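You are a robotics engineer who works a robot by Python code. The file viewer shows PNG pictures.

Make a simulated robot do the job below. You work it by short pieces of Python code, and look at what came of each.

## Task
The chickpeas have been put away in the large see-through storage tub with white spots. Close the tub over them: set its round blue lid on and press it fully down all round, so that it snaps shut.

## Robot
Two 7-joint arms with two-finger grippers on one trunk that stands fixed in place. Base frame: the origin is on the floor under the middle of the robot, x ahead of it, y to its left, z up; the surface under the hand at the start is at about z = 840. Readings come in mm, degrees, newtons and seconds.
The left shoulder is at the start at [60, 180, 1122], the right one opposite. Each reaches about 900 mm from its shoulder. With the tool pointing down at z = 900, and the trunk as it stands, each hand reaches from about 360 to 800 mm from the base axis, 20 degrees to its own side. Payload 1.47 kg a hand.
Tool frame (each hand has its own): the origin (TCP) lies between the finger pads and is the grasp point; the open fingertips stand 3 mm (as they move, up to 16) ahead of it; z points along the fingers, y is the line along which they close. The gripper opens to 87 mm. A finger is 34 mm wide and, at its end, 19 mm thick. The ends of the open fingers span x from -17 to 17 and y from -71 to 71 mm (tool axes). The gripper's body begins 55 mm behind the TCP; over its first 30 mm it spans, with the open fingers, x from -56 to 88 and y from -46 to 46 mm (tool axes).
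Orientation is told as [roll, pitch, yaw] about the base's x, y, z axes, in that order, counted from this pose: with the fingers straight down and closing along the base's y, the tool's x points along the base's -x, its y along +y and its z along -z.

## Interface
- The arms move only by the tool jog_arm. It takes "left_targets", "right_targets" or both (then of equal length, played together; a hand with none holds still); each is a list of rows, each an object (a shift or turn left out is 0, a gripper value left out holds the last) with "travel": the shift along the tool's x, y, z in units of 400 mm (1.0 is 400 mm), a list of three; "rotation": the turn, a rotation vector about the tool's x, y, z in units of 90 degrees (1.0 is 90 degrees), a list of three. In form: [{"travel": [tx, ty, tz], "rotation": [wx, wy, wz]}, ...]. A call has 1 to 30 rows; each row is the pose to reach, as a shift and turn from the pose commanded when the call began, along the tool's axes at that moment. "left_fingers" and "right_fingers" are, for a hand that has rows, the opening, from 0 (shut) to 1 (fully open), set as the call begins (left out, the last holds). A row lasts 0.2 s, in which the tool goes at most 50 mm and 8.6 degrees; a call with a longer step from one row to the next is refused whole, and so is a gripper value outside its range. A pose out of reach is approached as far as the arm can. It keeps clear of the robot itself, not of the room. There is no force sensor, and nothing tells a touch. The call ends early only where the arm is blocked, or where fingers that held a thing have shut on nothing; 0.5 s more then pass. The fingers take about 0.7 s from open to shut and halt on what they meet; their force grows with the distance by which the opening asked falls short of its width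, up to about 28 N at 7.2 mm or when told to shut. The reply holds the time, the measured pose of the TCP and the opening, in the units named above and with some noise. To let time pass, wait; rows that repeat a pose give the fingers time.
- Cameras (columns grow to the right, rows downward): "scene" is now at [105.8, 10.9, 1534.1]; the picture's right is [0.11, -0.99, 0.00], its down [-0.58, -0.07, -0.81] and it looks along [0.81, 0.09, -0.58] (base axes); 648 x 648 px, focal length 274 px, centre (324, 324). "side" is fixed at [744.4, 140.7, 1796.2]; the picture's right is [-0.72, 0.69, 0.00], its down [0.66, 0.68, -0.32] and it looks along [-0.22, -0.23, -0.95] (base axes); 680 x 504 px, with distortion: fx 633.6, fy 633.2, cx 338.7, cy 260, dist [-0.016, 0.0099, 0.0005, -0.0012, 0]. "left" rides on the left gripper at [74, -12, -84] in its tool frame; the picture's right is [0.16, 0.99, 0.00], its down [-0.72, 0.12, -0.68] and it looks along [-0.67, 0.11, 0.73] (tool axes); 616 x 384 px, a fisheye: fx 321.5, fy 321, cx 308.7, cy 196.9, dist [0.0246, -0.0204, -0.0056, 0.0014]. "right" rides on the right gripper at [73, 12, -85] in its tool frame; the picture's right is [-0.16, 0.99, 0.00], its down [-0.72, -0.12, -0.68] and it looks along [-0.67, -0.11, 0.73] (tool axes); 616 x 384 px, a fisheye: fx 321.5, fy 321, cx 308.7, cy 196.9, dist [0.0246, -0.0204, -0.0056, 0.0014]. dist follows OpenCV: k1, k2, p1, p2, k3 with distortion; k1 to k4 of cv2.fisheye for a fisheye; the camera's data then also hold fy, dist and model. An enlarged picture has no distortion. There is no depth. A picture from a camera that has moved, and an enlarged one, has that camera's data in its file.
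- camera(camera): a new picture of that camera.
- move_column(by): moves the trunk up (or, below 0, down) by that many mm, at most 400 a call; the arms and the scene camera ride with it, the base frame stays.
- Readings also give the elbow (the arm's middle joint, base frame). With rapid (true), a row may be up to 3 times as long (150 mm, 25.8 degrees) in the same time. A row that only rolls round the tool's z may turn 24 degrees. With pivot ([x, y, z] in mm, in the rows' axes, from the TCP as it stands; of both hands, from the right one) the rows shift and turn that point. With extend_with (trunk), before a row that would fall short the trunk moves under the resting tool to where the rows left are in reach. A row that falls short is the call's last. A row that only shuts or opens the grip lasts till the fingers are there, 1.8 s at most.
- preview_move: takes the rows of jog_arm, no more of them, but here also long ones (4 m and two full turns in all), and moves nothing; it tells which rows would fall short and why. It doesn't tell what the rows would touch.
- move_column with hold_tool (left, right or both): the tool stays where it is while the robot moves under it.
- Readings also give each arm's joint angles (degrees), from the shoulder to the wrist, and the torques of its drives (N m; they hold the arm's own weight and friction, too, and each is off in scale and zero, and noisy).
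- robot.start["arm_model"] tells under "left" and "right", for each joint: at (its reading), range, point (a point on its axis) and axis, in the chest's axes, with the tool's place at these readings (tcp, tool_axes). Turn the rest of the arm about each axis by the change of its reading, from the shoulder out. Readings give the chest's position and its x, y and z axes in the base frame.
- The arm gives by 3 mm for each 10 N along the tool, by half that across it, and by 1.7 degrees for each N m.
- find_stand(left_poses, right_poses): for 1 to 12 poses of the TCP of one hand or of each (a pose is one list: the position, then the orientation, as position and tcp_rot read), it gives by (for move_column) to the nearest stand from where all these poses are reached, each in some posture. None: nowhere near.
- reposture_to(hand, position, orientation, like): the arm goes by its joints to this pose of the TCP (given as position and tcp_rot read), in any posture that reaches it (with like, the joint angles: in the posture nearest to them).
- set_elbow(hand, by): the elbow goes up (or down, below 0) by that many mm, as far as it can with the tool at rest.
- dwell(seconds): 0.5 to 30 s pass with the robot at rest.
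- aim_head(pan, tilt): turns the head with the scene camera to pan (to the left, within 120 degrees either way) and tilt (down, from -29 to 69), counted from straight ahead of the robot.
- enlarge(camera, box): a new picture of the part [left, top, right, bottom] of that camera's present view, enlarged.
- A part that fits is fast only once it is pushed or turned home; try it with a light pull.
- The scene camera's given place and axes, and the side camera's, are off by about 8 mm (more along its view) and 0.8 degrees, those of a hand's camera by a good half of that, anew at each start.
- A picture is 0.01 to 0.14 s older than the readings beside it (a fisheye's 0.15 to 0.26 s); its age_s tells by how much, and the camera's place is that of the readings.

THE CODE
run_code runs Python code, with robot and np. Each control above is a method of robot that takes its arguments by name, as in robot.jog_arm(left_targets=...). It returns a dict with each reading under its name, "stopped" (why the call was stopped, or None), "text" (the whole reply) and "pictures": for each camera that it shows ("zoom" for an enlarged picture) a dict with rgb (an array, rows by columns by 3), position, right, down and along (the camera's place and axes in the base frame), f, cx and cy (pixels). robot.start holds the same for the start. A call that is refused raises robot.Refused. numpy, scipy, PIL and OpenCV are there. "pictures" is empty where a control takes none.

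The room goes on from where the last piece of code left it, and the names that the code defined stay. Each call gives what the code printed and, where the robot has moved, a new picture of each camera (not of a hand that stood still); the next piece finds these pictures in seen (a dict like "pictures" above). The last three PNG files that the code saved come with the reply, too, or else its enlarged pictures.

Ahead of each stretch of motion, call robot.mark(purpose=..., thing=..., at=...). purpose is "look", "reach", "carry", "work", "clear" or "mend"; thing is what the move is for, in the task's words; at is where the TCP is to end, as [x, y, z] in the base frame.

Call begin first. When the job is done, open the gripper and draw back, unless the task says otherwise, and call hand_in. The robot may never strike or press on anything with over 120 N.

Request:
begin()

```text
The code runs in /workdir/runs/start0.
clock: 0.0
left_position: [541.2, 261.7, 1122.3]
left_tcp_rot: [0.0, 0.0, 0.0]
left_gripper_width: 87.0
left_joint angles: [-3.1, 20.9, -5.6, 95.8, -20.2, 64.1, 6.9]
left_joint torques: [-8.01, -15.34, 2.25, -9.46, 0.01, 0.03, 0.16]
left_elbow: [225.5, 287.1, 1431.5]
right_position: [516.0, -244.7, 1195.2]
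right_tcp_rot: [0.0, 0.0, 0.0]
right_gripper_width: 86.6
right_joint angles: [-10.1, 14.5, -7.7, 94.2, -18.9, 73.3, 8.4]
right_joint torques: [-5.4, -17.77, 3.13, -7.05, -0.08, 0.08, 0.02]
right_elbow: [186.3, -278.7, 1452.6]
trunk travel left (down, up): [-121.0, 109.0]
chest position: [29.9, 0.6, 1122.4]
chest axes: [[1.0, 0.0, 0.0], [0.0, 1.0, 0.0], [0.0, 0.0, 1.0]]
head pan, tilt: [6.5, 35.4]
at 0 s; pictures: scene, right, left, side
```

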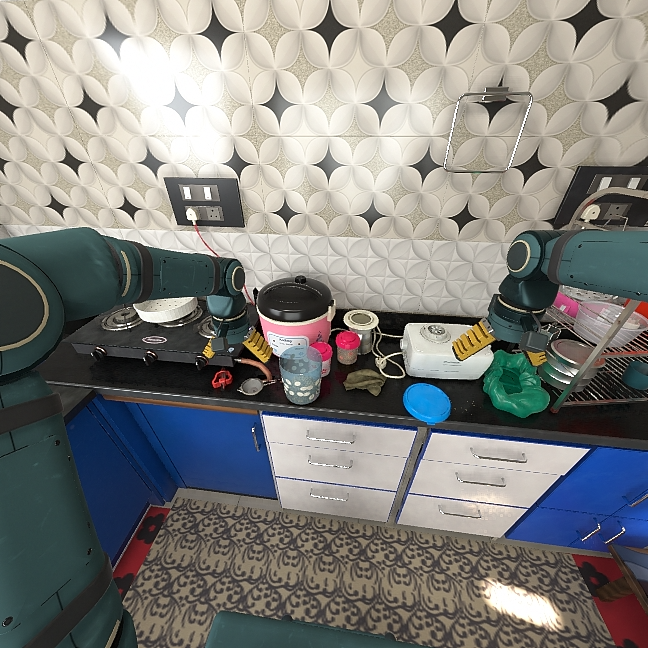

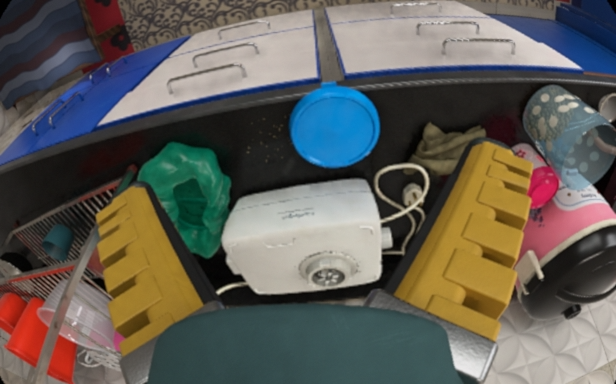

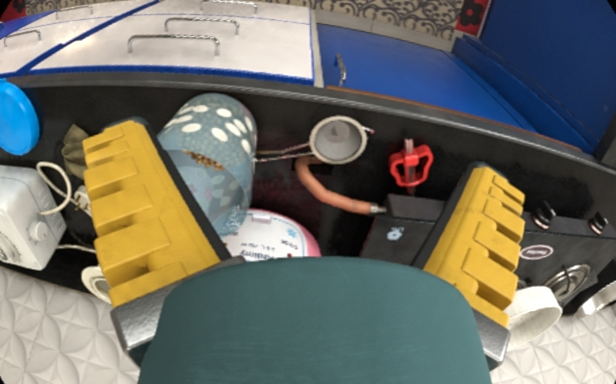

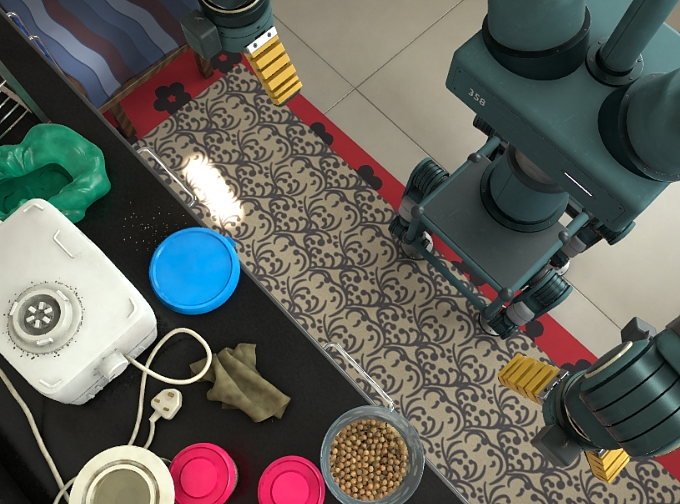

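```python
from PIL import Image
import json
print(robot.start.keys())
for k,v in robot.start['pictures'].items():
    print(k,{a:(b if a!='rgb' else b.shape) for a,b in v.items()})
print(robot.start['arm_model'])
z1=robot.enlarge(camera='side',box=[135,210,255,330])
z2=robot.enlarge(camera='scene',box=[390,365,465,440])
z3=robot.enlarge(camera='scene',box=[260,335,340,415])
for z in (z1,z2,z3):
    print({a:(b if a!='rgb' else b.shape) for a,b in z['pictures']['zoom'].items()})
```

```text
dict_keys(['stopped', 'text', 'clock', 'left_position', 'left_tcp_rot', 'left_gripper_width', 'left_joint angles', 'left_joint torques', 'left_elbow', 'right_position', 'right_tcp_rot', 'right_gripper_width', 'right_joint angles', 'right_joint torques', 'right_elbow', 'trunk travel left (down, up)', 'chest position', 'chest axes', 'head pan, tilt', 'pictures', 'arm_model'])
scene {'position': array([ 105.8,   10.9, 1534.1]), 'right': array([ 0.1132, -0.9936,  0.    ]), 'down': array([-0.576 , -0.0657, -0.8148]), 'along': array([ 0.8096,  0.0923, -0.5797]), 'f': 273.6, 'cx': 324.0, 'cy': 324.0, 'age_s': 0.048, 'rgb': (648, 648, 3)}
right {'position': array([ 440.8, -232.8, 1279.7]), 'right': array([ 0.1568,  0.9876, -0.    ]), 'down': array([ 0.7242, -0.1148,  0.68  ]), 'along': array([ 0.6715, -0.1066, -0.7333]), 'f': 321.5, 'cx': 308.7, 'cy': 196.9, 'fy': 321.0, 'dist': array([ 0.0246, -0.0204, -0.0056,  0.0014]), 'model': 'fisheye', 'age_s': 0.18, 'rgb': (384, 616, 3)}
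left {'position': array([ 468.4,  250.8, 1207.6]), 'right': array([-1.588e-01,  9.873e-01,  2.000e-04]), 'down': array([0.723 , 0.1161, 0.681 ]), 'along': array([ 0.6724,  0.1083, -0.7322]), 'f': 321.5, 'cx': 308.7, 'cy': 196.9, 'fy': 321.0, 'dist': array([ 0.0246, -0.0204, -0.0056,  0.0014]), 'model': 'fisheye', 'age_s': 0.213, 'rgb': (384, 616, 3)}
side {'position': array([ 744.4,  140.7, 1796.2]), 'right': array([-0.7199,  0.6941,  0.    ]), 'down': array([ 0.6585,  0.683 , -0.316 ]), 'along': array([-0.2193, -0.2275, -0.9488]), 'f': 633.6, 'cx': 338.7, 'cy': 260.0, 'fy': 633.2, 'dist': array([-0.016 ,  0.0099,  0.0005, -0.0012,  0.    ]), 'model': 'radial', 'age_s': 0.045, 'rgb': (504, 680, 3)}
{'left': {'at': [-3.07, 20.87, -5.55, 95.79, -20.16, 64.11, 6.88], 'range': [[-129.0, 129.0], [-84.0, 118.0], [-147.0, 147.0], [2.0, 147.0], [-164.0, 164.0], [-115.0, 115.0], [-172.0, 172.0]], 'point': [[30.0, 122.9, -155.6], [30.0, 179.7, 0.0], [68.9, 212.7, 96.6], [194.6, 286.9, 308.8], [307.4, 286.3, 293.5], [511.5, 261.7, 193.8], [511.5, 261.7, 123.8]], 'axis': [[0.0, 0.3429, 0.9394], [0.0535, 0.938, -0.3424], [-0.3558, -0.3025, -0.8843], [-0.037, 0.95, -0.3101], [-0.8932, 0.1077, 0.4366], [0.1197, 0.9928, 0.0], [-0.0001, 0.0, 1.0]], 'slides': [False, False, False, False, False, False, False], 'tcp': [511.5, 261.7, 1.4], 'tool_axes': [[-1.0, 0.0, -0.0001], [0.0, 1.0, 0.0], [0.0001, 0.0, -1.0]]}, 'right': {'at': [-10.07, 14.46, -7.65, 94.19, -18.95, 73.32, 8.41], 'range': [[-129.0, 129.0], [-84.0, 118.0], [-147.0, 147.0], [2.0, 147.0], [-164.0, 164.0], [-115.0, 115.0], [-172.0, 172.0]], 'point': [[30.0, -122.9, -155.6], [30.0, -179.7, 0.0], [56.9, -211.5, 101.0], [155.8, -281.2, 328.3], [269.6, -276.6, 331.4], [486.1, -244.6, 265.9], [486.1, -244.6, 195.9]], 'axis': [[0.0,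 0.3429, -0.9394], [-0.1748, 0.9249, 0.3376], [0.2459, -0.291, 0.9246], [-0.0462, 0.9493, 0.3111], [0.9476, 0.1402, -0.2869], [-0.1463, 0.9892, 0.0], [0.0001, 0.0001, -1.0]], 'slides': [False, False, False, False, False, False, False], 'tcp': [486.1, -244.6, 73.5], 'tool_axes': [[-1.0, 0.0, -0.0001], [0.0, 1.0, 0.0001], [0.0001, 0.0001, -1.0]]}}
{'position': array([ 744.4,  140.7, 1796.2]), 'right': array([-0.7199,  0.6941,  0.    ]), 'down': array([ 0.6585,  0.683 , -0.316 ]), 'along': array([-0.2193, -0.2275, -0.9488]), 'f': 2671.7, 'cx': 946.0, 'cy': 211.4, 'age_s': 0.045, 'rgb': (507, 680, 3)}
{'position': array([ 105.8,   10.9, 1534.1]), 'right': array([ 0.1132, -0.9936,  0.    ]), 'down': array([-0.576 , -0.0657, -0.8148]), 'along': array([ 0.8096,  0.0923, -0.5797]), 'f': 2364.0, 'cx': -570.2, 'cy': -354.2, 'age_s': 0.048, 'rgb': (648, 648, 3)}
{'position': array([ 105.8,   10.9, 1534.1]), 'right': array([ 0.1132, -0.9936,  0.    ]), 'down': array([-0.576 , -0.0657, -0.8148]), 'along': array([ 0.8096,  0.0923, -0.5797]), 'f': 2216.3, 'cx': 518.4, 'cy': -89.1, 'age_s': 0.048, 'rgb': (648, 648, 3)}
at 0 s; pictures: 002_zoom.png, 003_zoom.png, 004_zoom.png
```

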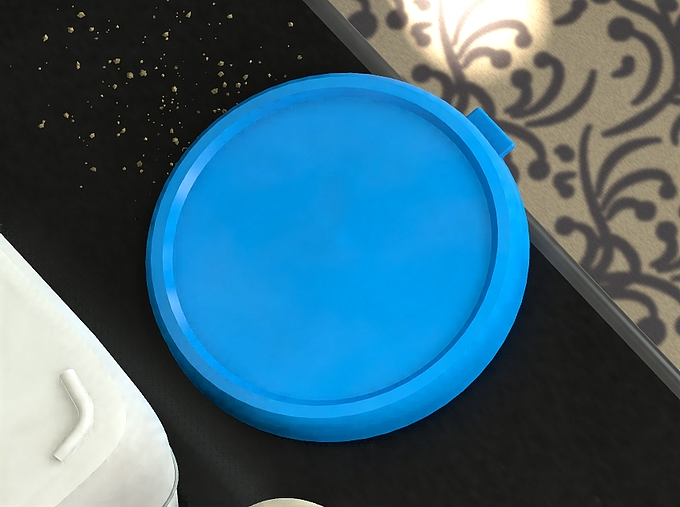

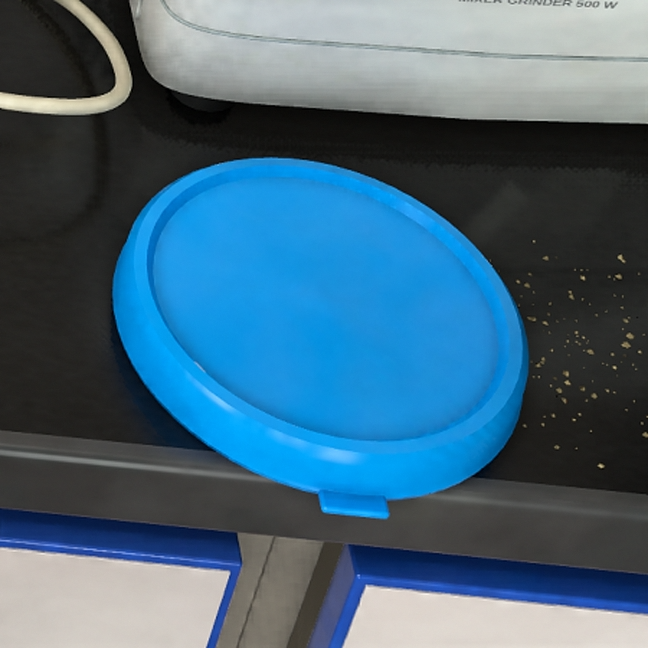

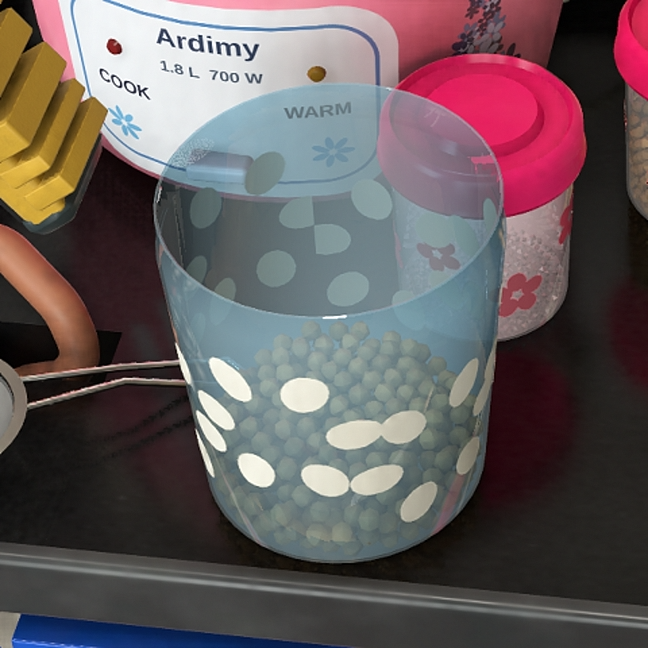

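```python
Z={}
Z['lid_side']=z1['pictures']['zoom']; Z['lid_scene']=z2['pictures']['zoom']; Z['tub_scene']=z3['pictures']['zoom']
Z['tub_side']=robot.enlarge(camera='side',box=[310,394,440,504])['pictures']['zoom']
Z['lid_right']=robot.enlarge(camera='right',box=[270,70,400,180])['pictures']['zoom']
Z['tub_left']=robot.enlarge(camera='left',box=[120,85,290,260])['pictures']['zoom']
for k in ('tub_side','lid_right','tub_left'):
    print(k,{a:(b if a!='rgb' else b.shape) for a,b in Z[k].items()})
```

```text
tub_side {'position': array([ 744.4,  140.7, 1796.2]), 'right': array([-0.7199,  0.6941,  0.    ]), 'down': array([ 0.6585,  0.683 , -0.316 ]), 'along': array([-0.2193, -0.2275, -0.9488]), 'f': 2904.0, 'cx': 172.5, 'cy': -614.9, 'age_s': 0.045, 'rgb': (507, 680, 3)}
lid_right {'position': array([ 440.8, -232.8, 1279.7]), 'right': array([ 0.1568,  0.9876, -0.    ]), 'down': array([ 0.7242, -0.1148,  0.68  ]), 'along': array([ 0.6715, -0.1066, -0.7333]), 'f': 1418.5, 'cx': 180.5, 'cy': 648.5, 'age_s': 0.18, 'rgb': (616, 616, 3)}
tub_left {'position': array([ 468.4,  250.8, 1207.6]), 'right': array([-1.588e-01,  9.873e-01,  2.000e-04]), 'down': array([0.723 , 0.1161, 0.681 ]), 'along': array([ 0.6724,  0.1083, -0.7322]), 'f': 968.9, 'cx': 671.6, 'cy': 398.5, 'age_s': 0.213, 'rgb': (616, 616, 3)}
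at 0 s; pictures: 005_zoom.png, 006_zoom.png, 007_zoom.png
```

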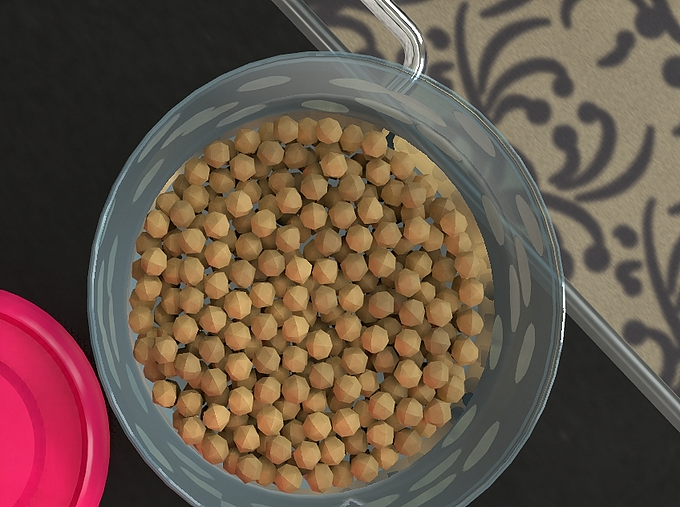

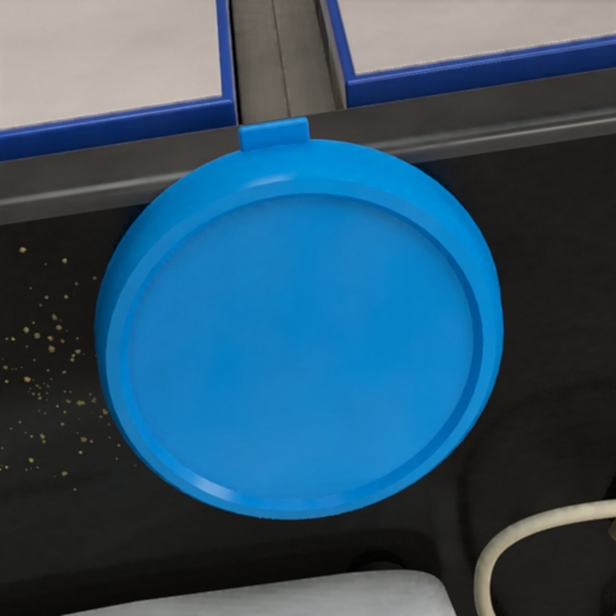

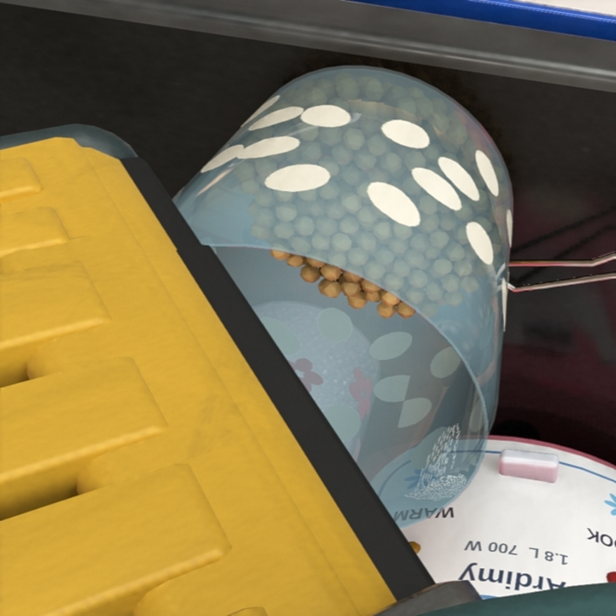

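```python
import cv2
from scipy.optimize import least_squares
from scipy.spatial.transform import Rotation as Rot
np.set_printoptions(precision=2,suppress=True)
def ray(c,u,v):
    x=(u-c['cx'])/c['f']; y=(v-c['cy'])/c.get('fy',c['f'])
    m=c.get('model')
    if m=='fisheye':
        K=np.array([[c['f'],0,c['cx']],[0,c['fy'],c['cy']],[0,0,1.]])
        x,y=cv2.fisheye.undistortPoints(np.array([[[u,v]]],float),K,np.array(c['dist']))[0,0]
    elif m=='radial':
        K=np.array([[c['f'],0,c['cx']],[0,c['fy'],c['cy']],[0,0,1.]])
        x,y=cv2.undistortPoints(np.array([[[u,v]]],float),K,np.array(c['dist']))[0,0]
    d=x*np.array(c['right'])+y*np.array(c['down'])+np.array(c['along'])
    return np.array(c['position'],float),d/np.linalg.norm(d)
def proj(c,P):
    P=np.atleast_2d(P)-np.array(c['position'])
    q=np.stack([P@c['right'],P@c['down'],P@c['along']],1)
    m=c.get('model')
    K=np.array([[c['f'],0,c['cx']],[0,c.get('fy',c['f']),c['cy']],[0,0,1.]])
    if m=='fisheye':
        return cv2.fisheye.projectPoints(q[:,None,:],np.zeros(3),np.zeros(3),K,np.array(c['dist']))[0][:,0]
    if m=='radial':
        return cv2.projectPoints(q[:,None,:],np.zeros(3),np.zeros(3),K,np.array(c['dist']))[0][:,0]
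    return np.stack([c['f']*q[:,0]/q[:,2]+c['cx'],c['f']*q[:,1]/q[:,2]+c['cy']],1)
def onz(c,u,v,z):
    o,d=ray(c,u,v); return o+d*(z-o[2])/d[2]
def tri(obs):
    A=np.zeros((3,3));b=np.zeros(3)
    rs=[ray(*o) for o in obs]
    for o,d in rs:
        M=np.eye(3)-np.outer(d,d);A+=M;b+=M@o
    P=np.linalg.solve(A,b)
    return P,[np.linalg.norm(np.cross(P-o,d)) for o,d in rs]
print(tri([(Z['lid_side'],478,107),(Z['lid_scene'],388,516),(Z['lid_right'],239,127)]))
print(tri([(Z['lid_side'],515,146),(Z['lid_scene'],323,510),(Z['lid_right'],308,118)]))
for k,pts in (('lid_side',[(478,107),(515,146),(302,0),(680,398),(328,0),(680,373)]),('lid_scene',[(388,516),(323,510),(0,432),(647,492),(0,450),(647,510),(0,510),(647,573)]),('lid_right',[(239,127),(308,118),(0,224),(615,137),(0,200),(615,113),(0,160),(615,69)])):
    print(k,[onz(Z[k],u,v,840) for u,v in pts])
Z['tab_scene']=robot.enlarge(camera='scene',box=[410,405,450,435])['pictures']['zoom']
Z['tab_right']=robot.enlarge(camera='right',box=[300,70,360,115])['pictures']['zoom']
Z['tab_side']=robot.enlarge(camera='side',box=[205,222,255,272])['pictures']['zoom']
```

```text
(array([ 621.95, -247.99,  835.25]), [np.float64(2.8754009831789573), np.float64(8.501137721162186), np.float64(6.433163545780377)])
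(array([ 622.11, -226.27,  835.48]), [np.float64(3.147164236721989), np.float64(9.032373584190507), np.float64(6.750330296882148)])
lid_side [array([ 622.96, -243.  ,  840.  ]), array([ 623.2 , -221.22,  840.  ]), array([ 643.09, -323.9 ,  840.  ]), array([ 644.3 , -104.44,  840.  ]), array([ 635.84, -316.9 ,  840.  ]), array([ 637.91, -111.5 ,  840.  ])]
lid_scene [array([ 613.54, -253.14,  840.  ]), array([ 613.43, -232.02,  840.  ]), array([ 632.36, -127.16,  840.  ]), array([ 632.89, -341.83,  840.  ]), array([ 624.99, -126.57,  840.  ]), array([ 625.7 , -339.73,  840.  ]), array([ 601.2 , -124.65,  840.  ]), array([ 601.3 , -332.62,  840.  ])]
lid_right [array([ 624.91, -243.38,  840.  ]), array([ 625.45, -221.62,  840.  ]), array([ 644.89, -325.69,  840.  ]), array([ 646.78, -126.16,  840.  ]), array([ 636.73, -323.67,  840.  ]), array([ 638.95, -126.54,  840.  ]), array([ 623.57, -320.39,  840.  ]), array([ 625.04, -127.21,  840.  ])]
at 0 s; pictures: 008_zoom.png, 009_zoom.png, 010_zoom.png
```

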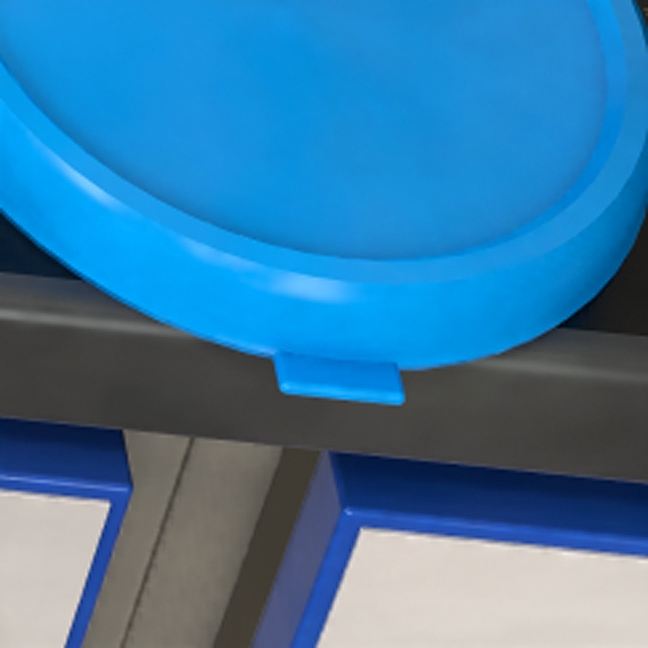

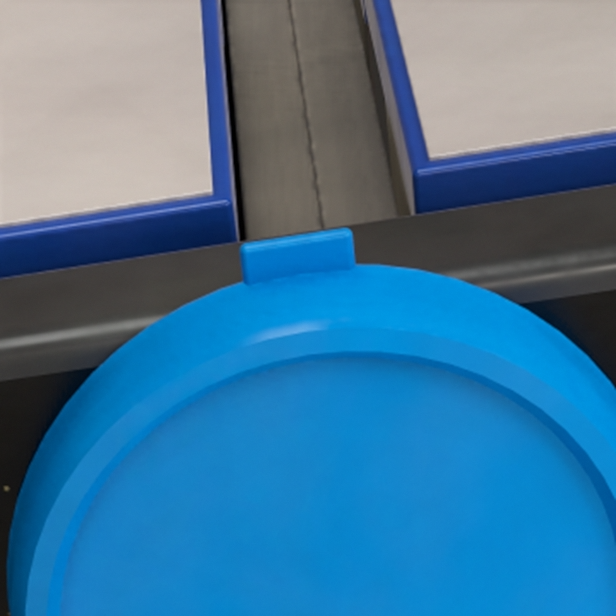

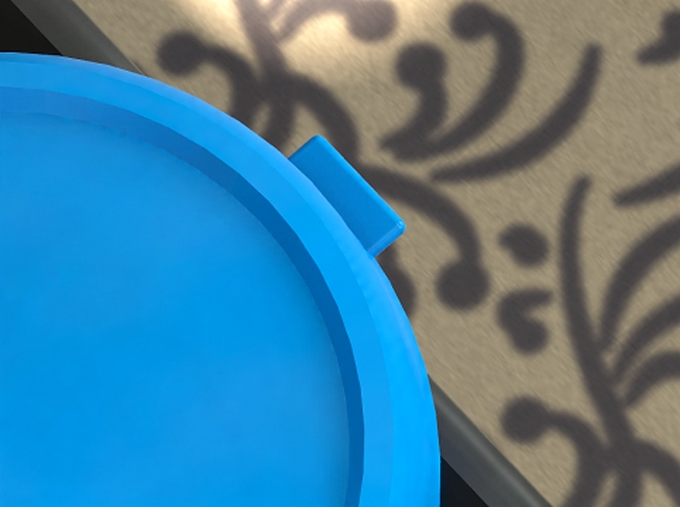

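```python
Z['fR_side']=robot.enlarge(camera='side',box=[220,15,330,115])['pictures']['zoom']
Z['fR_scene']=robot.enlarge(camera='scene',box=[445,285,560,385])['pictures']['zoom']
Z['fL_scene']=robot.enlarge(camera='scene',box=[192,295,282,375])['pictures']['zoom']
```

```text
at 0 s; pictures: 011_zoom.png, 012_zoom.png, 013_zoom.png
```

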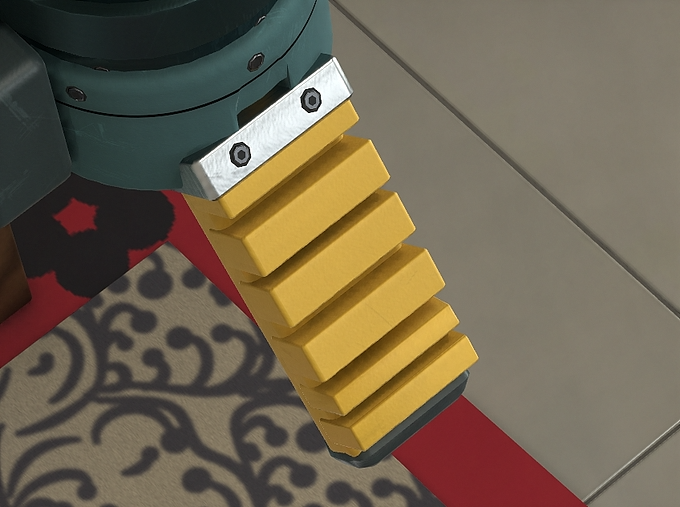

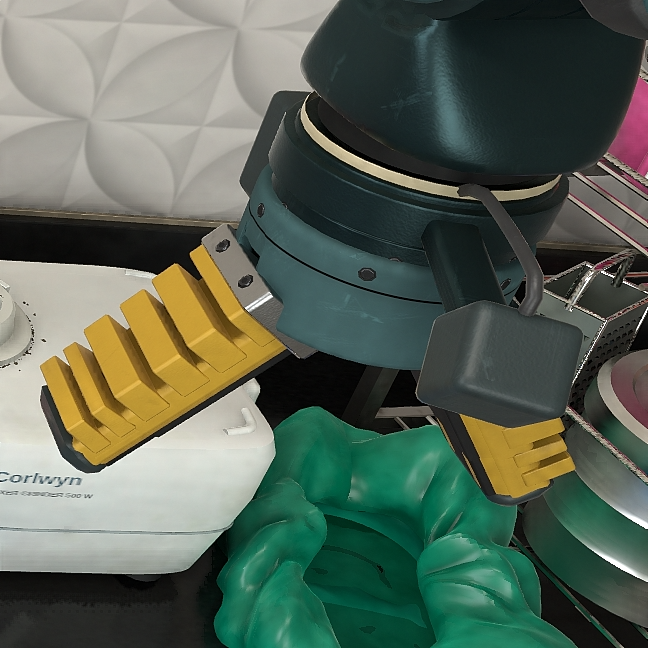

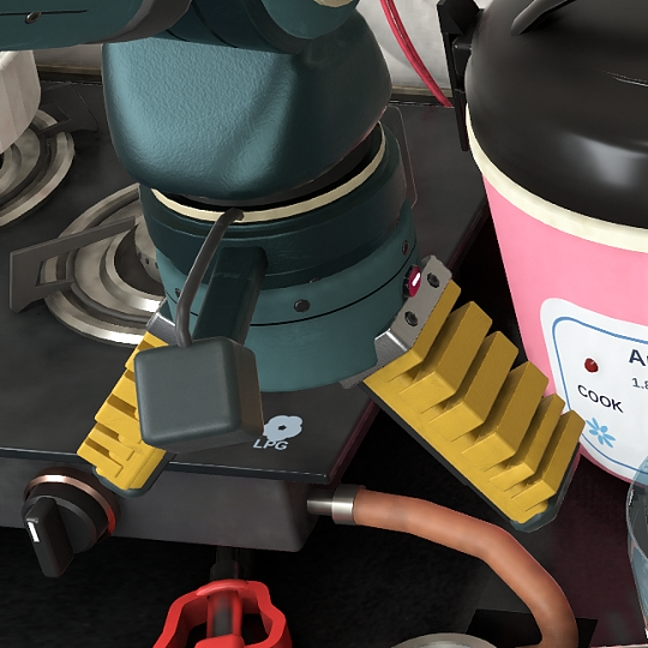

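```python
import time
def tiles(cam,box,nx,ny):
    l,t,r,b=box; out=[]
    for i in range(nx):
        for j in range(ny):
            bb=[int(l+(r-l)*i/nx),int(t+(b-t)*j/ny),int(l+(r-l)*(i+1)/nx),int(t+(b-t)*(j+1)/ny)]
            out.append(robot.enlarge(camera=cam,box=bb)['pictures']['zoom'])
    return out
t0=time.time()
T0={}
T0['scene']=tiles('scene',[120,270,640,640],3,2)
T0['side']=tiles('side',[0,0,680,504],2,2)
T0['right']=tiles('right',[100,0,616,300],4,2)
T0['left']=tiles('left',[0,0,520,300],4,2)
print(time.time()-t0)
def rectify(cams,P):
    h,w,_=P.shape
    out=np.zeros((h,w,3),np.uint8); best=np.zeros((h,w))
    Pf=P.reshape(-1,3)
    for c in cams:
        uv=proj(c,Pf).reshape(h,w,2).astype(np.float32)
        dep=((Pf-c['position'])@c['along']).reshape(h,w)
        H,W=c['rgb'].shape[:2]
        m=np.minimum(np.minimum(uv[...,0],W-1-uv[...,0]),np.minimum(uv[...,1],H-1-uv[...,1]))
        m[dep<=0]=-1
        im=cv2.remap(c['rgb'],uv[...,0]-.5,uv[...,1]-.5,cv2.INTER_LINEAR)
        s=m>best
        out[s]=im[s];best[s]=m[s]
    return out,best>0
def gridz(x0,x1,y0,y1,z,res):
    xs=np.arange(x1,x0,-res);ys=np.arange(y1,y0,-res)
    X,Y=np.meshgrid(xs,ys,indexing='ij')
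    return np.stack([X,Y,np.full_like(X,z,dtype=float)],-1).astype(float)
G=gridz(580,1000,-450,350,840,1.25)
ims=[rectify(T0[k],G)[0] for k in ('scene','side','right','left')]
Image.fromarray(np.vstack([np.hstack(ims[:2]),np.hstack(ims[2:])])).save('r1.png')
G=gridz(100,800,-800,700,0,2.3)
ims=[rectify(T0[k],G)[0] for k in ('scene','side','right','left')]
Image.fromarray(np.vstack([np.hstack(ims[:2]),np.hstack(ims[2:])])).save('r2.png')
```

```text
24.161192417144775
at 0 s; pictures: r1.png, r2.png
```

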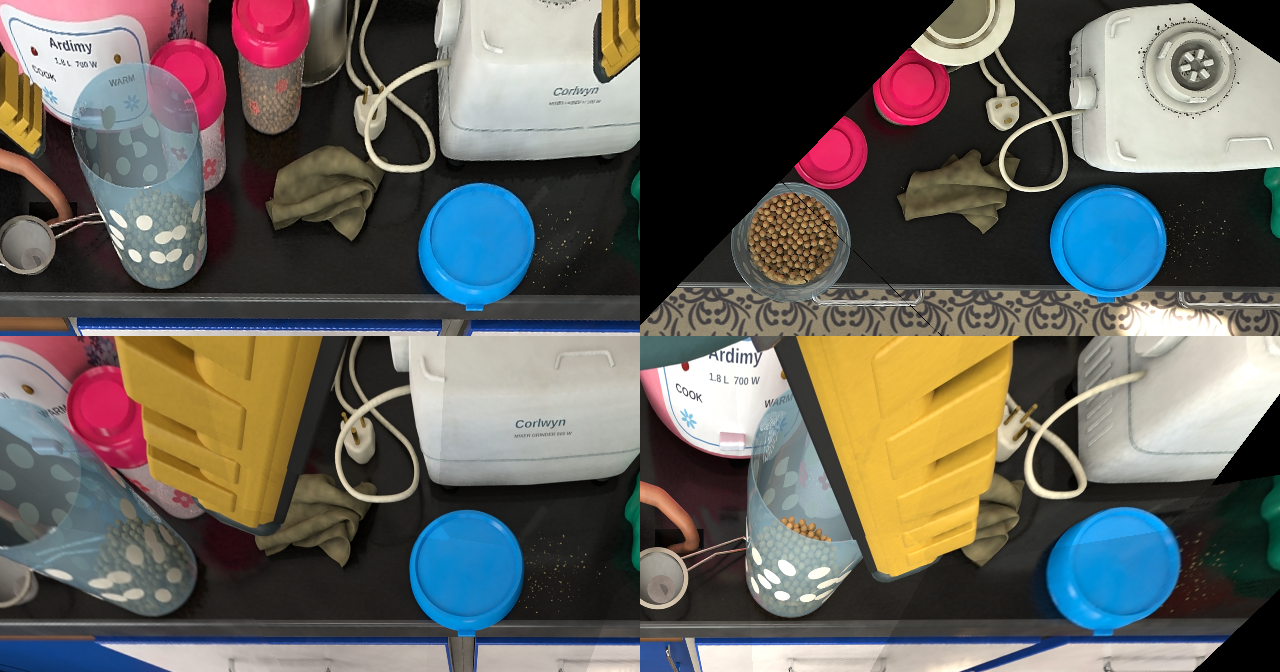

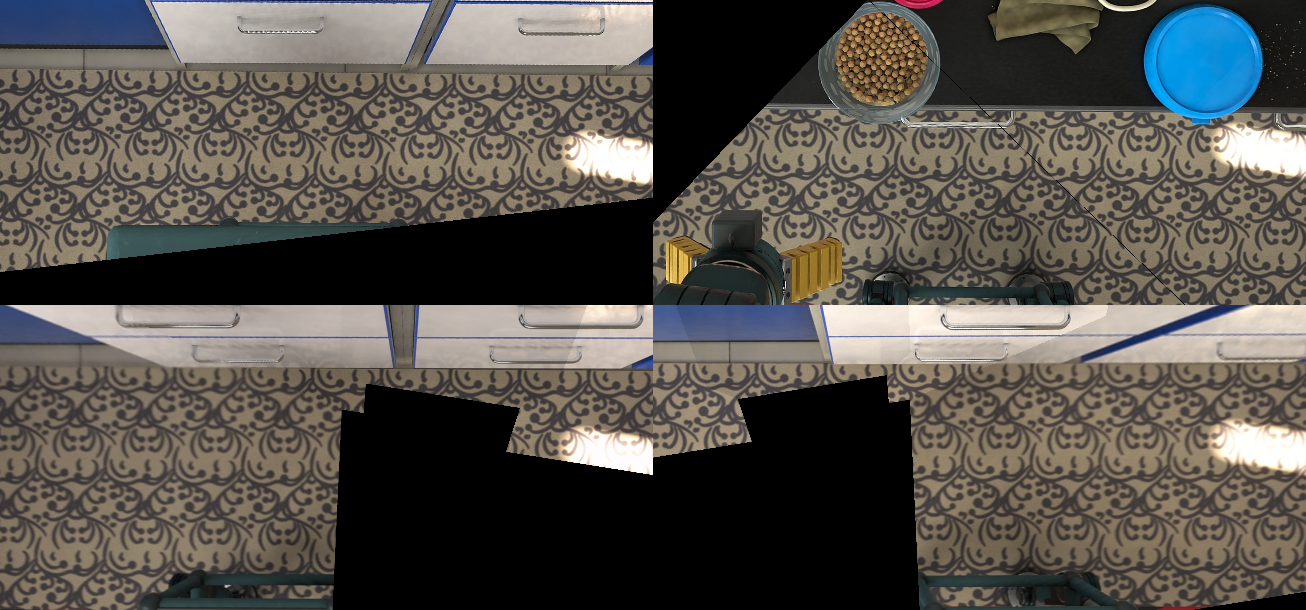

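```python
def gray(im): 
    g=cv2.cvtColor(im,cv2.COLOR_RGB2GRAY).astype(np.float32)
    return g
def match_plane(camsets,G,ref,step,half,srch,thr=0.75,minstd=8,blur=0.0):
    R={k:rectify(v,G) for k,v in camsets.items()}
    g={k:(cv2.GaussianBlur(gray(v[0]),(0,0),blur) if blur else gray(v[0])) for k,v in R.items()}
    h,w=g[ref].shape; tr=[]
    for i in range(half+srch,h-half-srch,step):
        for j in range(half+srch,w-half-srch,step):
            if not R[ref][1][i-half:i+half+1,j-half:j+half+1].all(): continue
            t=g[ref][i-half:i+half+1,j-half:j+half+1]
            if t.std()<minstd: continue
            o={ref:G[i,j]}
            for k in camsets:
                if k==ref: continue
                s=g[k][i-half-srch:i+half+srch+1,j-half-srch:j+half+srch+1]
                m=cv2.matchTemplate(s,t,cv2.TM_CCOEFF_NORMED)
                a,b=np.unravel_index(m.argmax(),m.shape)
                if m[a,b]<thr or a in(0,2*srch) or b in (0,2*srch): continue
                ii,jj=i+a-srch,j+b-srch
                if not R[k][1][ii-half:ii+half+1,jj-half:jj+half+1].all(): continue
                da=.5*(m[a-1,b]-m[a+1,b])/(m[a-1,b]-2*m[a,b]+m[a+1,b]); db=.5*(m[a,b-1]-m[a,b+1])/(m[a,b-1]-2*m[a,b]+m[a,b+1])
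                o[k]=G[ii,jj]+da*(G[1,0]-G[0,0])+db*(G[0,1]-G[0,0])
            if len(o)>1: tr.append(o)
    return tr
G=gridz(100,720,-900,800,0,2.0)
tr_floor=match_plane(T0,G,'scene',25,16,25,0.85)+match_plane(T0,G,'side',31,16,25,0.85)
G=gridz(610,800,-450,-280,840,0.5)
tr_cr=match_plane(T0,G,'side',20,30,50,0.5,3,1.5)
tr_cr=[o for o in tr_cr if 668<o['side'][0]<745 and -385<o['side'][1]<-325]
print(len(tr_floor),len(tr_cr))
for o in tr_cr: print({k:(v-o['side'])[:2] for k,v in o.items()},o['side'])
for o in tr_floor[::8]: 
    r=list(o.values())[0]; print(r,{k:(v-r)[:2] for k,v in o.items()})
```

```text
'scene': array([-11.79,  -9.85]), 'right': array([ 2.88, -1.32]), 'left': array([5.43, 3.37])} [ 730. -350.  840.]
{'side': array([0., 0.]), 'scene': array([-11.84, -10.03]), 'right': array([ 2.93, -1.33]), 'left': array([5.52, 3.45])} [ 730. -360.  840.]
{'side': array([0., 0.]), 'scene': array([-11.63,  -9.81]), 'right': array([ 3.13, -1.23]), 'left': array([5.89, 3.52])} [ 730. -370.  840.]
{'side': array([0., 0.]), 'scene': array([11.02, 17.46]), 'right': array([ 3.19, -1.17]), 'left': array([6.07, 3.52])} [ 730. -380.  840.]
{'side': array([0., 0.]), 'scene': array([-11.67, -10.07]), 'right': array([ 2.78, -1.27])} [ 720. -330.  840.]
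{'side': array([0., 0.]), 'scene': array([-11.64,  -9.96]), 'right': array([ 2.89, -1.23])} [ 720. -340.  840.]
{'side': array([0., 0.]), 'scene': array([-11.62,  -9.96]), 'right': array([ 2.92, -1.29]), 'left': array([5.56, 3.73])} [ 720. -350.  840.]
{'side': array([0., 0.]), 'scene': array([-11.68,  -9.93]), 'right': array([ 2.95, -1.3 ]), 'left': array([5.54, 3.65])} [ 720. -360.  840.]
{'side': array([0., 0.]), 'scene': array([-11.51,  -9.79]), 'right': array([ 3.08, -1.29]), 'left': array([5.81, 3.54])} [ 720. -370.  840.]
{'side': array([0., 0.]), 'scene': array([-11.47,  -9.76]), 'right': array([ 3.13, -1.24]), 'left': array([5.9, 3.6])} [ 720. -380.  840.]
{'side': array([0., 0.]), 'scene': array([-11.67, -10.11]), 'right': array([ 2.67, -1.36])} [ 710. -330.  840.]
{'side': array([0., 0.]), 'scene': array([-11.66, -10.01]), 'right': array([ 2.81, -1.27])} [ 710. -340.  840.]
{'side': array([0., 0.]), 'scene': array([-11.63,  -9.99]), 'right': array([ 2.88, -1.29]), 'left': array([5.48, 3.73])} [ 710. -350.  840.]
{'side': array([0., 0.]), 'scene': array([-11.7 ,  -9.91]), 'right': array([ 2.94, -1.3 ]), 'left': array([5.5 , 3.65])} [ 710. -360.  840.]
{'side': array([0., 0.]), 'scene': array([-11.51,  -9.8 ]), 'right': array([ 3.06, -1.3 ]), 'left': array([5.62, 3.78])} [ 710. -370.  840.]
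{'side': array([0., 0.]), 'scene': array([-11.47,  -9.77]), 'right': array([ 3.1 , -1.25]), 'left': array([5.68, 3.91])} [ 710. -380.  840.]
{'side': array([0., 0.]), 'scene': array([-11.63, -10.11]), 'right': array([ 2.59, -1.32])} [ 700. -330.  840.]
{'side': array([0., 0.]), 'scene': array([-11.59, -10.02]), 'right': array([ 2.78, -1.25])} [ 700. -340.  840.]
{'side': array([0., 0.]), 'scene': array([-11.53, -10.  ]), 'right': array([ 2.83, -1.28]), 'left': array([5.23, 4.01])} [ 700. -350.  840.]
{'side': array([0., 0.]), 'scene': array([-11.52,  -9.93]), 'right': array([ 2.87, -1.29]), 'left': array([5.42, 3.72])} [ 700. -360.  840.]
{'side': array([0., 0.]), 'scene': array([-11.3 ,  -9.81]), 'right': array([ 3.03, -1.36]), 'left': array([5.61, 3.93])} [ 700. -370.  840.]
{'side': array([0., 0.]), 'scene': array([-11.36,  -9.76]), 'right': array([ 3.06, -1.27]), 'left': array([5.68, 4.13])} [ 700. -380.  840.]
{'side': array([0., 0.]), 'scene': array([-11.53, -10.16]), 'right': array([ 2.5, -1.3])} [ 690. -330.  840.]
{'side': array([0., 0.]), 'scene': array([-11.55, -10.09]), 'right': array([ 2.53, -1.27])} [ 690. -340.  840.]
{'side': array([0., 0.]), 'scene': array([-11.51, -10.05]), 'right': array([ 2.62, -1.36]), 'left': array([4.9 , 4.09])} [ 690. -350.  840.]
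{'side': array([0., 0.]), 'scene': array([-11.48, -10.07]), 'right': array([ 2.67, -1.37]), 'left': array([4.9 , 4.08])} [ 690. -360.  840.]
{'side': array([0., 0.]), 'scene': array([-11.27, -10.3 ]), 'right': array([ 2.56, -1.34])} [ 680. -330.  840.]
{'side': array([0., 0.]), 'scene': array([-11.3 , -10.24]), 'right': array([ 2.61, -1.31]), 'left': array([4.88, 3.63])} [ 680. -340.  840.]
{'side': array([0., 0.]), 'scene': array([-11.32, -10.26]), 'right': array([ 2.66, -1.45]), 'left': array([4.89, 4.12])} [ 680. -350.  840.]
{'side': array([0., 0.]), 'scene': array([-11.38, -10.17]), 'right': array([ 2.67, -1.44]), 'left': array([4.94, 4.14])} [ 680. -360.  840.]
{'side': array([0., 0.]), 'scene': array([-11.13, -10.47]), 'right': array([ 2.58, -1.34])} [ 670. -330.  840.]
{'side': array([0., 0.]), 'scene': array([-11.29, -10.32]), 'right': array([ 2.52, -1.29]), 'left': array([4.62, 4.39])} [ 670. -340.  840.]
{'side': array([0., 0.]), 'scene': array([-11.28, -10.33]), 'right': array([ 2.6 , -1.46]), 'left': array([4.64, 4.37])} [ 670. -350.  840.]
[638. 718.   0.] {'scene': array([0., 0.]), 'right': array([18.39,  8.89]), 'left': array([24.01, 15.8 ])}
[638. 318.   0.] {'scene': array([0., 0.]), 'left': array([27.82, 15.02])}
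[588. 468.   0.] {'scene': array([0., 0.]), 'right': array([19.39,  9.16])}
[588.  68.   0.] {'scene': array([0., 0.]), 'right': array([20.79,  9.22]), 'left': array([30.31, 13.94])}
[ 588. -332.    0.] {'scene': array([0., 0.]), 'left': array([34.97, 14.48])}
[ 588. -732.    0.] {'scene': array([0., 0.]), 'right': array([22.68,  6.9 ]), 'left': array([39.03, 13.83])}
[538. 418.   0.] {'scene': array([0., 0.]), 'right': array([19.49,  9.06])}
[538.  18.   0.] {'scene': array([0., 0.]), 'right': array([20.73,  9.03]), 'left': array([31.18, 14.31])}
[ 538. -382.    0.] {'scene': array([0., 0.]), 'left': array([35.33, 14.18])}
[ 538. -782.    0.] {'scene': array([0., 0.]), 'right': array([22.63,  6.86]), 'left': array([39.49, 14.24])}
[488. 368.   0.] {'scene': array([0., 0.]), 'side': array([20.02,  8.04]), 'right': array([19.35,  8.67])}
[488. -32.   0.] {'scene': array([0., 0.]), 'right': array([20.28,  8.63]), 'left': array([31.5 , 14.03])}
[ 488. -432.    0.] {'scene': array([0., 0.]), 'side': array([18.39,  8.92]), 'left': array([35.6 , 14.13])}
[438. 718.   0.] {'scene': array([0., 0.]), 'right': array([18.47,  7.47])}
[438. 318.   0.] {'scene': array([0., 0.]), 'side': array([19.99,  8.07]), 'right': array([19.52,  8.37])}
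[438. -82.   0.] {'scene': array([0., 0.]), 'side': array([18.8 ,  8.62]), 'left': array([32.1 , 13.74])}
[ 438. -482.    0.] {'scene': array([0., 0.]), 'side': array([18.07,  9.34]), 'left': array([36.01, 14.36])}
[388. 668.   0.] {'scene': array([0., 0.]), 'right': array([18.11,  7.39])}
[388. 268.   0.] {'scene': array([0., 0.]), 'side': array([19.8 ,  8.14]), 'right': array([19.3 ,  8.43])}
[ 388. -132.    0.] {'scene': array([0., 0.]), 'side': array([18.82,  9.12]), 'left': array([32.28, 13.64])}
[ 388. -532.    0.] {'scene': array([0., 0.]), 'side': array([18.25,  9.48]), 'left': array([36.53, 14.38])}
[338. 618.   0.] {'scene': array([0., 0.]), 'right': array([18.27,  6.98])}
[338. 218.   0.] {'scene': array([0., 0.]), 'side': array([19.8 ,  8.19]), 'right': array([19.34,  8.01])}
[ 338. -182.    0.] {'scene': array([0., 0.]), 'side': array([18.79,  9.24]), 'left': array([32.93, 13.43])}
[288. 568.   0.] {'scene': array([0., 0.]), 'right': array([18.35,  6.66])}
[514. 408.   0.] {'side': array([0., 0.]), 'scene': array([-20.1 ,  -8.01]), 'right': array([-0.85,  0.68])}
[ 514. -646.    0.] {'side': array([0., 0.]), 'scene': array([-17.98,  -8.88]), 'right': array([ 3.67, -1.53]), 'left': array([19.71,  5.59])}
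[452.  98.   0.] {'side': array([0., 0.]), 'scene': array([-19.17,  -8.67]), 'right': array([ 0.55, -0.08])}
[ 452. -522.    0.] {'side': array([0., 0.]), 'scene': array([-18.48,  -9.29]), 'left': array([18.37,  5.04])}
[390. 346.   0.] {'side': array([0., 0.]), 'scene': array([-19.96,  -7.87]), 'right': array([-0.84, -0.15])}
[ 390. -150.    0.] {'side': array([0., 0.]), 'scene': array([-18.63,  -9.32]), 'left': array([13.9 ,  4.34])}
[ 390. -770.    0.] {'side': array([0., 0.]), 'left': array([21.48,  5.65])}
[328.  36.   0.] {'side': array([0., 0.]), 'right': array([ 0.52, -0.57]), 'left': array([11.74,  3.61])}
[ 328. -584.    0.] {'side': array([0., 0.]), 'left': array([19.38,  4.75])}
[266.  98.   0.] {'side': array([0., 0.]), 'right': array([ 0.15, -0.71])}
[ 266. -522.    0.] {'side': array([0., 0.]), 'left': array([18.56,  4.4 ])}
[204.  36.   0.] {'side': array([0., 0.]), 'left': array([12.2 ,  2.44])}
[ 204. -584.    0.] {'side': array([0., 0.]), 'left': array([20.09,  4.48])}
at 0 s; pictures: none, as the robot has not moved
```

```python
CAMS=['scene','side','right','left']
corr={k:np.zeros(6) for k in CAMS}
def fix(c,name,cr=None):
    e=(corr if cr is None else cr)[name]
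    A=np.stack([c['right'],c['down'],c['along']],1)
    U,_,Vt=np.linalg.svd(A);A=U@Vt
    A2=A@Rot.from_rotvec(np.radians(e[3:])).as_matrix()
    d=dict(c); d['position']=np.array(c['position'])+A@e[:3]
    d['right'],d['down'],d['along']=A2.T
    return d
S0=robot.start['pictures']
def camA(c):
    A=np.stack([c['right'],c['down'],c['along']],1);U,_,Vt=np.linalg.svd(A);return U@Vt
def ob_pt(name,c,P):
    A=camA(c);d=A.T@(P-c['position']);return (name,np.array(c['position'],float),A,d/np.linalg.norm(d))
def ob_uv(name,c,u,v):
    o,d=ray(c,u,v);return ob_pt(name,c,o+d*500)
tracks=[]
for o in tr_floor:
    r=list(o.values())[0]
    if r[0]<600: tracks.append(('floor',[ob_pt(k,S0[k],P) for k,P in o.items()]))
for o in tr_cr:
    if all(k in o for k in CAMS) and abs(o['scene'][0]-o['side'][0]+11.5)<1.5 and abs(o['left'][0]-o['side'][0]-5.4)<1.5:
        tracks.append(('counter',[ob_pt(k,S0[k],P) for k,P in o.items()]))
def Rtool(rpy): return Rot.from_euler('xyz',rpy,degrees=True).as_matrix()@np.diag([-1.,1,-1])
def pose_of(r,h): return np.array(r[h+'_position'],float),Rtool(r[h+'_tcp_rot'])
pR0=pose_of(robot.start,'right');pL0=pose_of(robot.start,'left')
# tool-fixed: (pose, signx, signy, obs)
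toolobs=[(pR0,+1,+1,ob_uv('side',Z['fR_side'],311.5,100.5)),(pR0,-1,+1,ob_uv('side',Z['fR_side'],240.5,154.5)),
 (pR0,+1,+1,ob_uv('scene',Z['fR_scene'],245.5,281.5)),(pR0,-1,+1,ob_uv('scene',Z['fR_scene'],223.5,246.5)),
 (pL0,+1,-1,ob_uv('scene',Z['fL_scene'],411.5,318.5)),(pL0,-1,-1,ob_uv('scene',Z['fL_scene'],434.5,279.5))]
def pack(tracks):
    ti=[];ci=[];O=[];A=[];D=[]
    for i,(t,obs) in enumerate(tracks):
        for n,o,a,d in obs: ti.append(i);ci.append(CAMS.index(n));O.append(o);A.append(a);D.append(d)
    return np.array(ti),np.array(ci),np.array(O),np.array(A),np.array(D)
def rays_c(E,ci,O,A,D):
    Rm=Rot.from_rotvec(np.radians(E[:,3:])).as_matrix()
    return O+np.einsum('nij,nj->ni',A,E[ci,:3]),np.einsum('nij,njk,nk->ni',A,Rm[ci],D)
def ba(tracks,toolobs,x0=None,extra=None,nextra=0):
    ti,ci,O,A,D=pack(tracks); typ=np.array([t for t,_ in tracks]); n=len(tracks)
    _,ci2,O2,A2,D2=pack([('t',[o[3]]) for o in toolobs])
    def res(x,ret=False):
        E=x[:24].reshape(4,6); zf,zc=x[24:26]; s=x[26:29]
        o,d=rays_c(E,ci,O,A,D)
        M=np.eye(3)-d[:,:,None]*d[:,None,:]
        AA=np.zeros((n,3,3));bb=np.zeros((n,3))
        np.add.at(AA,ti,M);np.add.at(bb,ti,np.einsum('nij,nj->ni',M,o))
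        for t,z in (('floor',zf),('counter',zc)):
            m=typ==t;AA[m,2,2]+=1e3;bb[m,2]+=1e3*z
        P=np.linalg.solve(AA,bb[...,None])[...,0]
        v=P[ti]-o; L=np.linalg.norm(v,axis=1)
        r=np.einsum('nij,nj->ni',M,v)/L[:,None]/0.0006
        o2,d2=rays_c(E,ci2,O2,A2,D2)
        Pt=np.array([p[0]+p[1]@(s*[sx,sy,1]) for p,sx,sy,_ in toolobs])
        r2=np.cross(Pt-o2,d2)/0.6
        pr=E/np.array([[5,5,8,.5,.5,.5]]*2+[[3,3,4.5,.3,.3,.3]]*2)
        out=[r.ravel(),r2.ravel(),pr.ravel(),[(zf-4)/4,(zc-840.5)/4]]
        if extra: out.append(extra(x))
        if ret: return P,r,r2
        return np.concatenate(out)
    if x0 is None: x0=np.r_[np.zeros(24),4,840,8,42,-70]
    s=least_squares(res,x0,loss='soft_l1',f_scale=2.0,x_scale='jac')
    P,r,r2=res(s.x,True)
    cov=np.linalg.inv(s.jac.T@s.jac)
    return s.x,P,r,r2,np.sqrt(np.diag(cov))
x,P,r,r2,sd=ba(tracks,toolobs)
print(x[:24].reshape(4,6),x[24:],'\n',sd[:24].reshape(4,6),sd[24:],r.std(),np.median(abs(r)),r2*.6)
for i,k in enumerate(CAMS): corr[k]=x[6*i:6*i+6]
Z['tub_right']=robot.enlarge(camera='right',box=[515,75,616,200])['pictures']['zoom']
Z['lid_left']=robot.enlarge(camera='left',box=[0,70,60,165])['pictures']['zoom']
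Z['fL_side']=robot.enlarge(camera='side',box=[490,340,640,495])['pictures']['zoom']
```

```text
[[-7.7   2.68  3.43  0.65 -0.38 -0.33]
 [ 1.7  -2.13 -2.29 -0.09 -0.04 -0.59]
 [-0.12 -0.75  1.14  0.1   0.35 -0.15]
 [-2.78  4.14 -0.13  0.78  0.03  0.18]] [  2.86 839.85   9.38  36.91 -71.09] 
 [[1.5  1.93 2.44 0.1  0.14 0.06]
 [1.19 1.33 3.35 0.09 0.08 0.12]
 [0.88 1.42 1.84 0.1  0.12 0.08]
 [1.16 1.56 1.73 0.1  0.11 0.08]] [3.54 1.92 0.32 0.82 2.13] 0.08442358513029151 0.03934578646004526 [[ 0.    0.01 -0.  ]
 [-0.04  0.05 -0.02]
 [ 0.08  0.05  0.08]
 [ 0.02  0.17 -0.11]
 [ 0.07 -0.    0.09]
 [-0.01 -0.2  -0.13]]
at 0 s; pictures: 040_zoom.png, 041_zoom.png, 042_zoom.png
```

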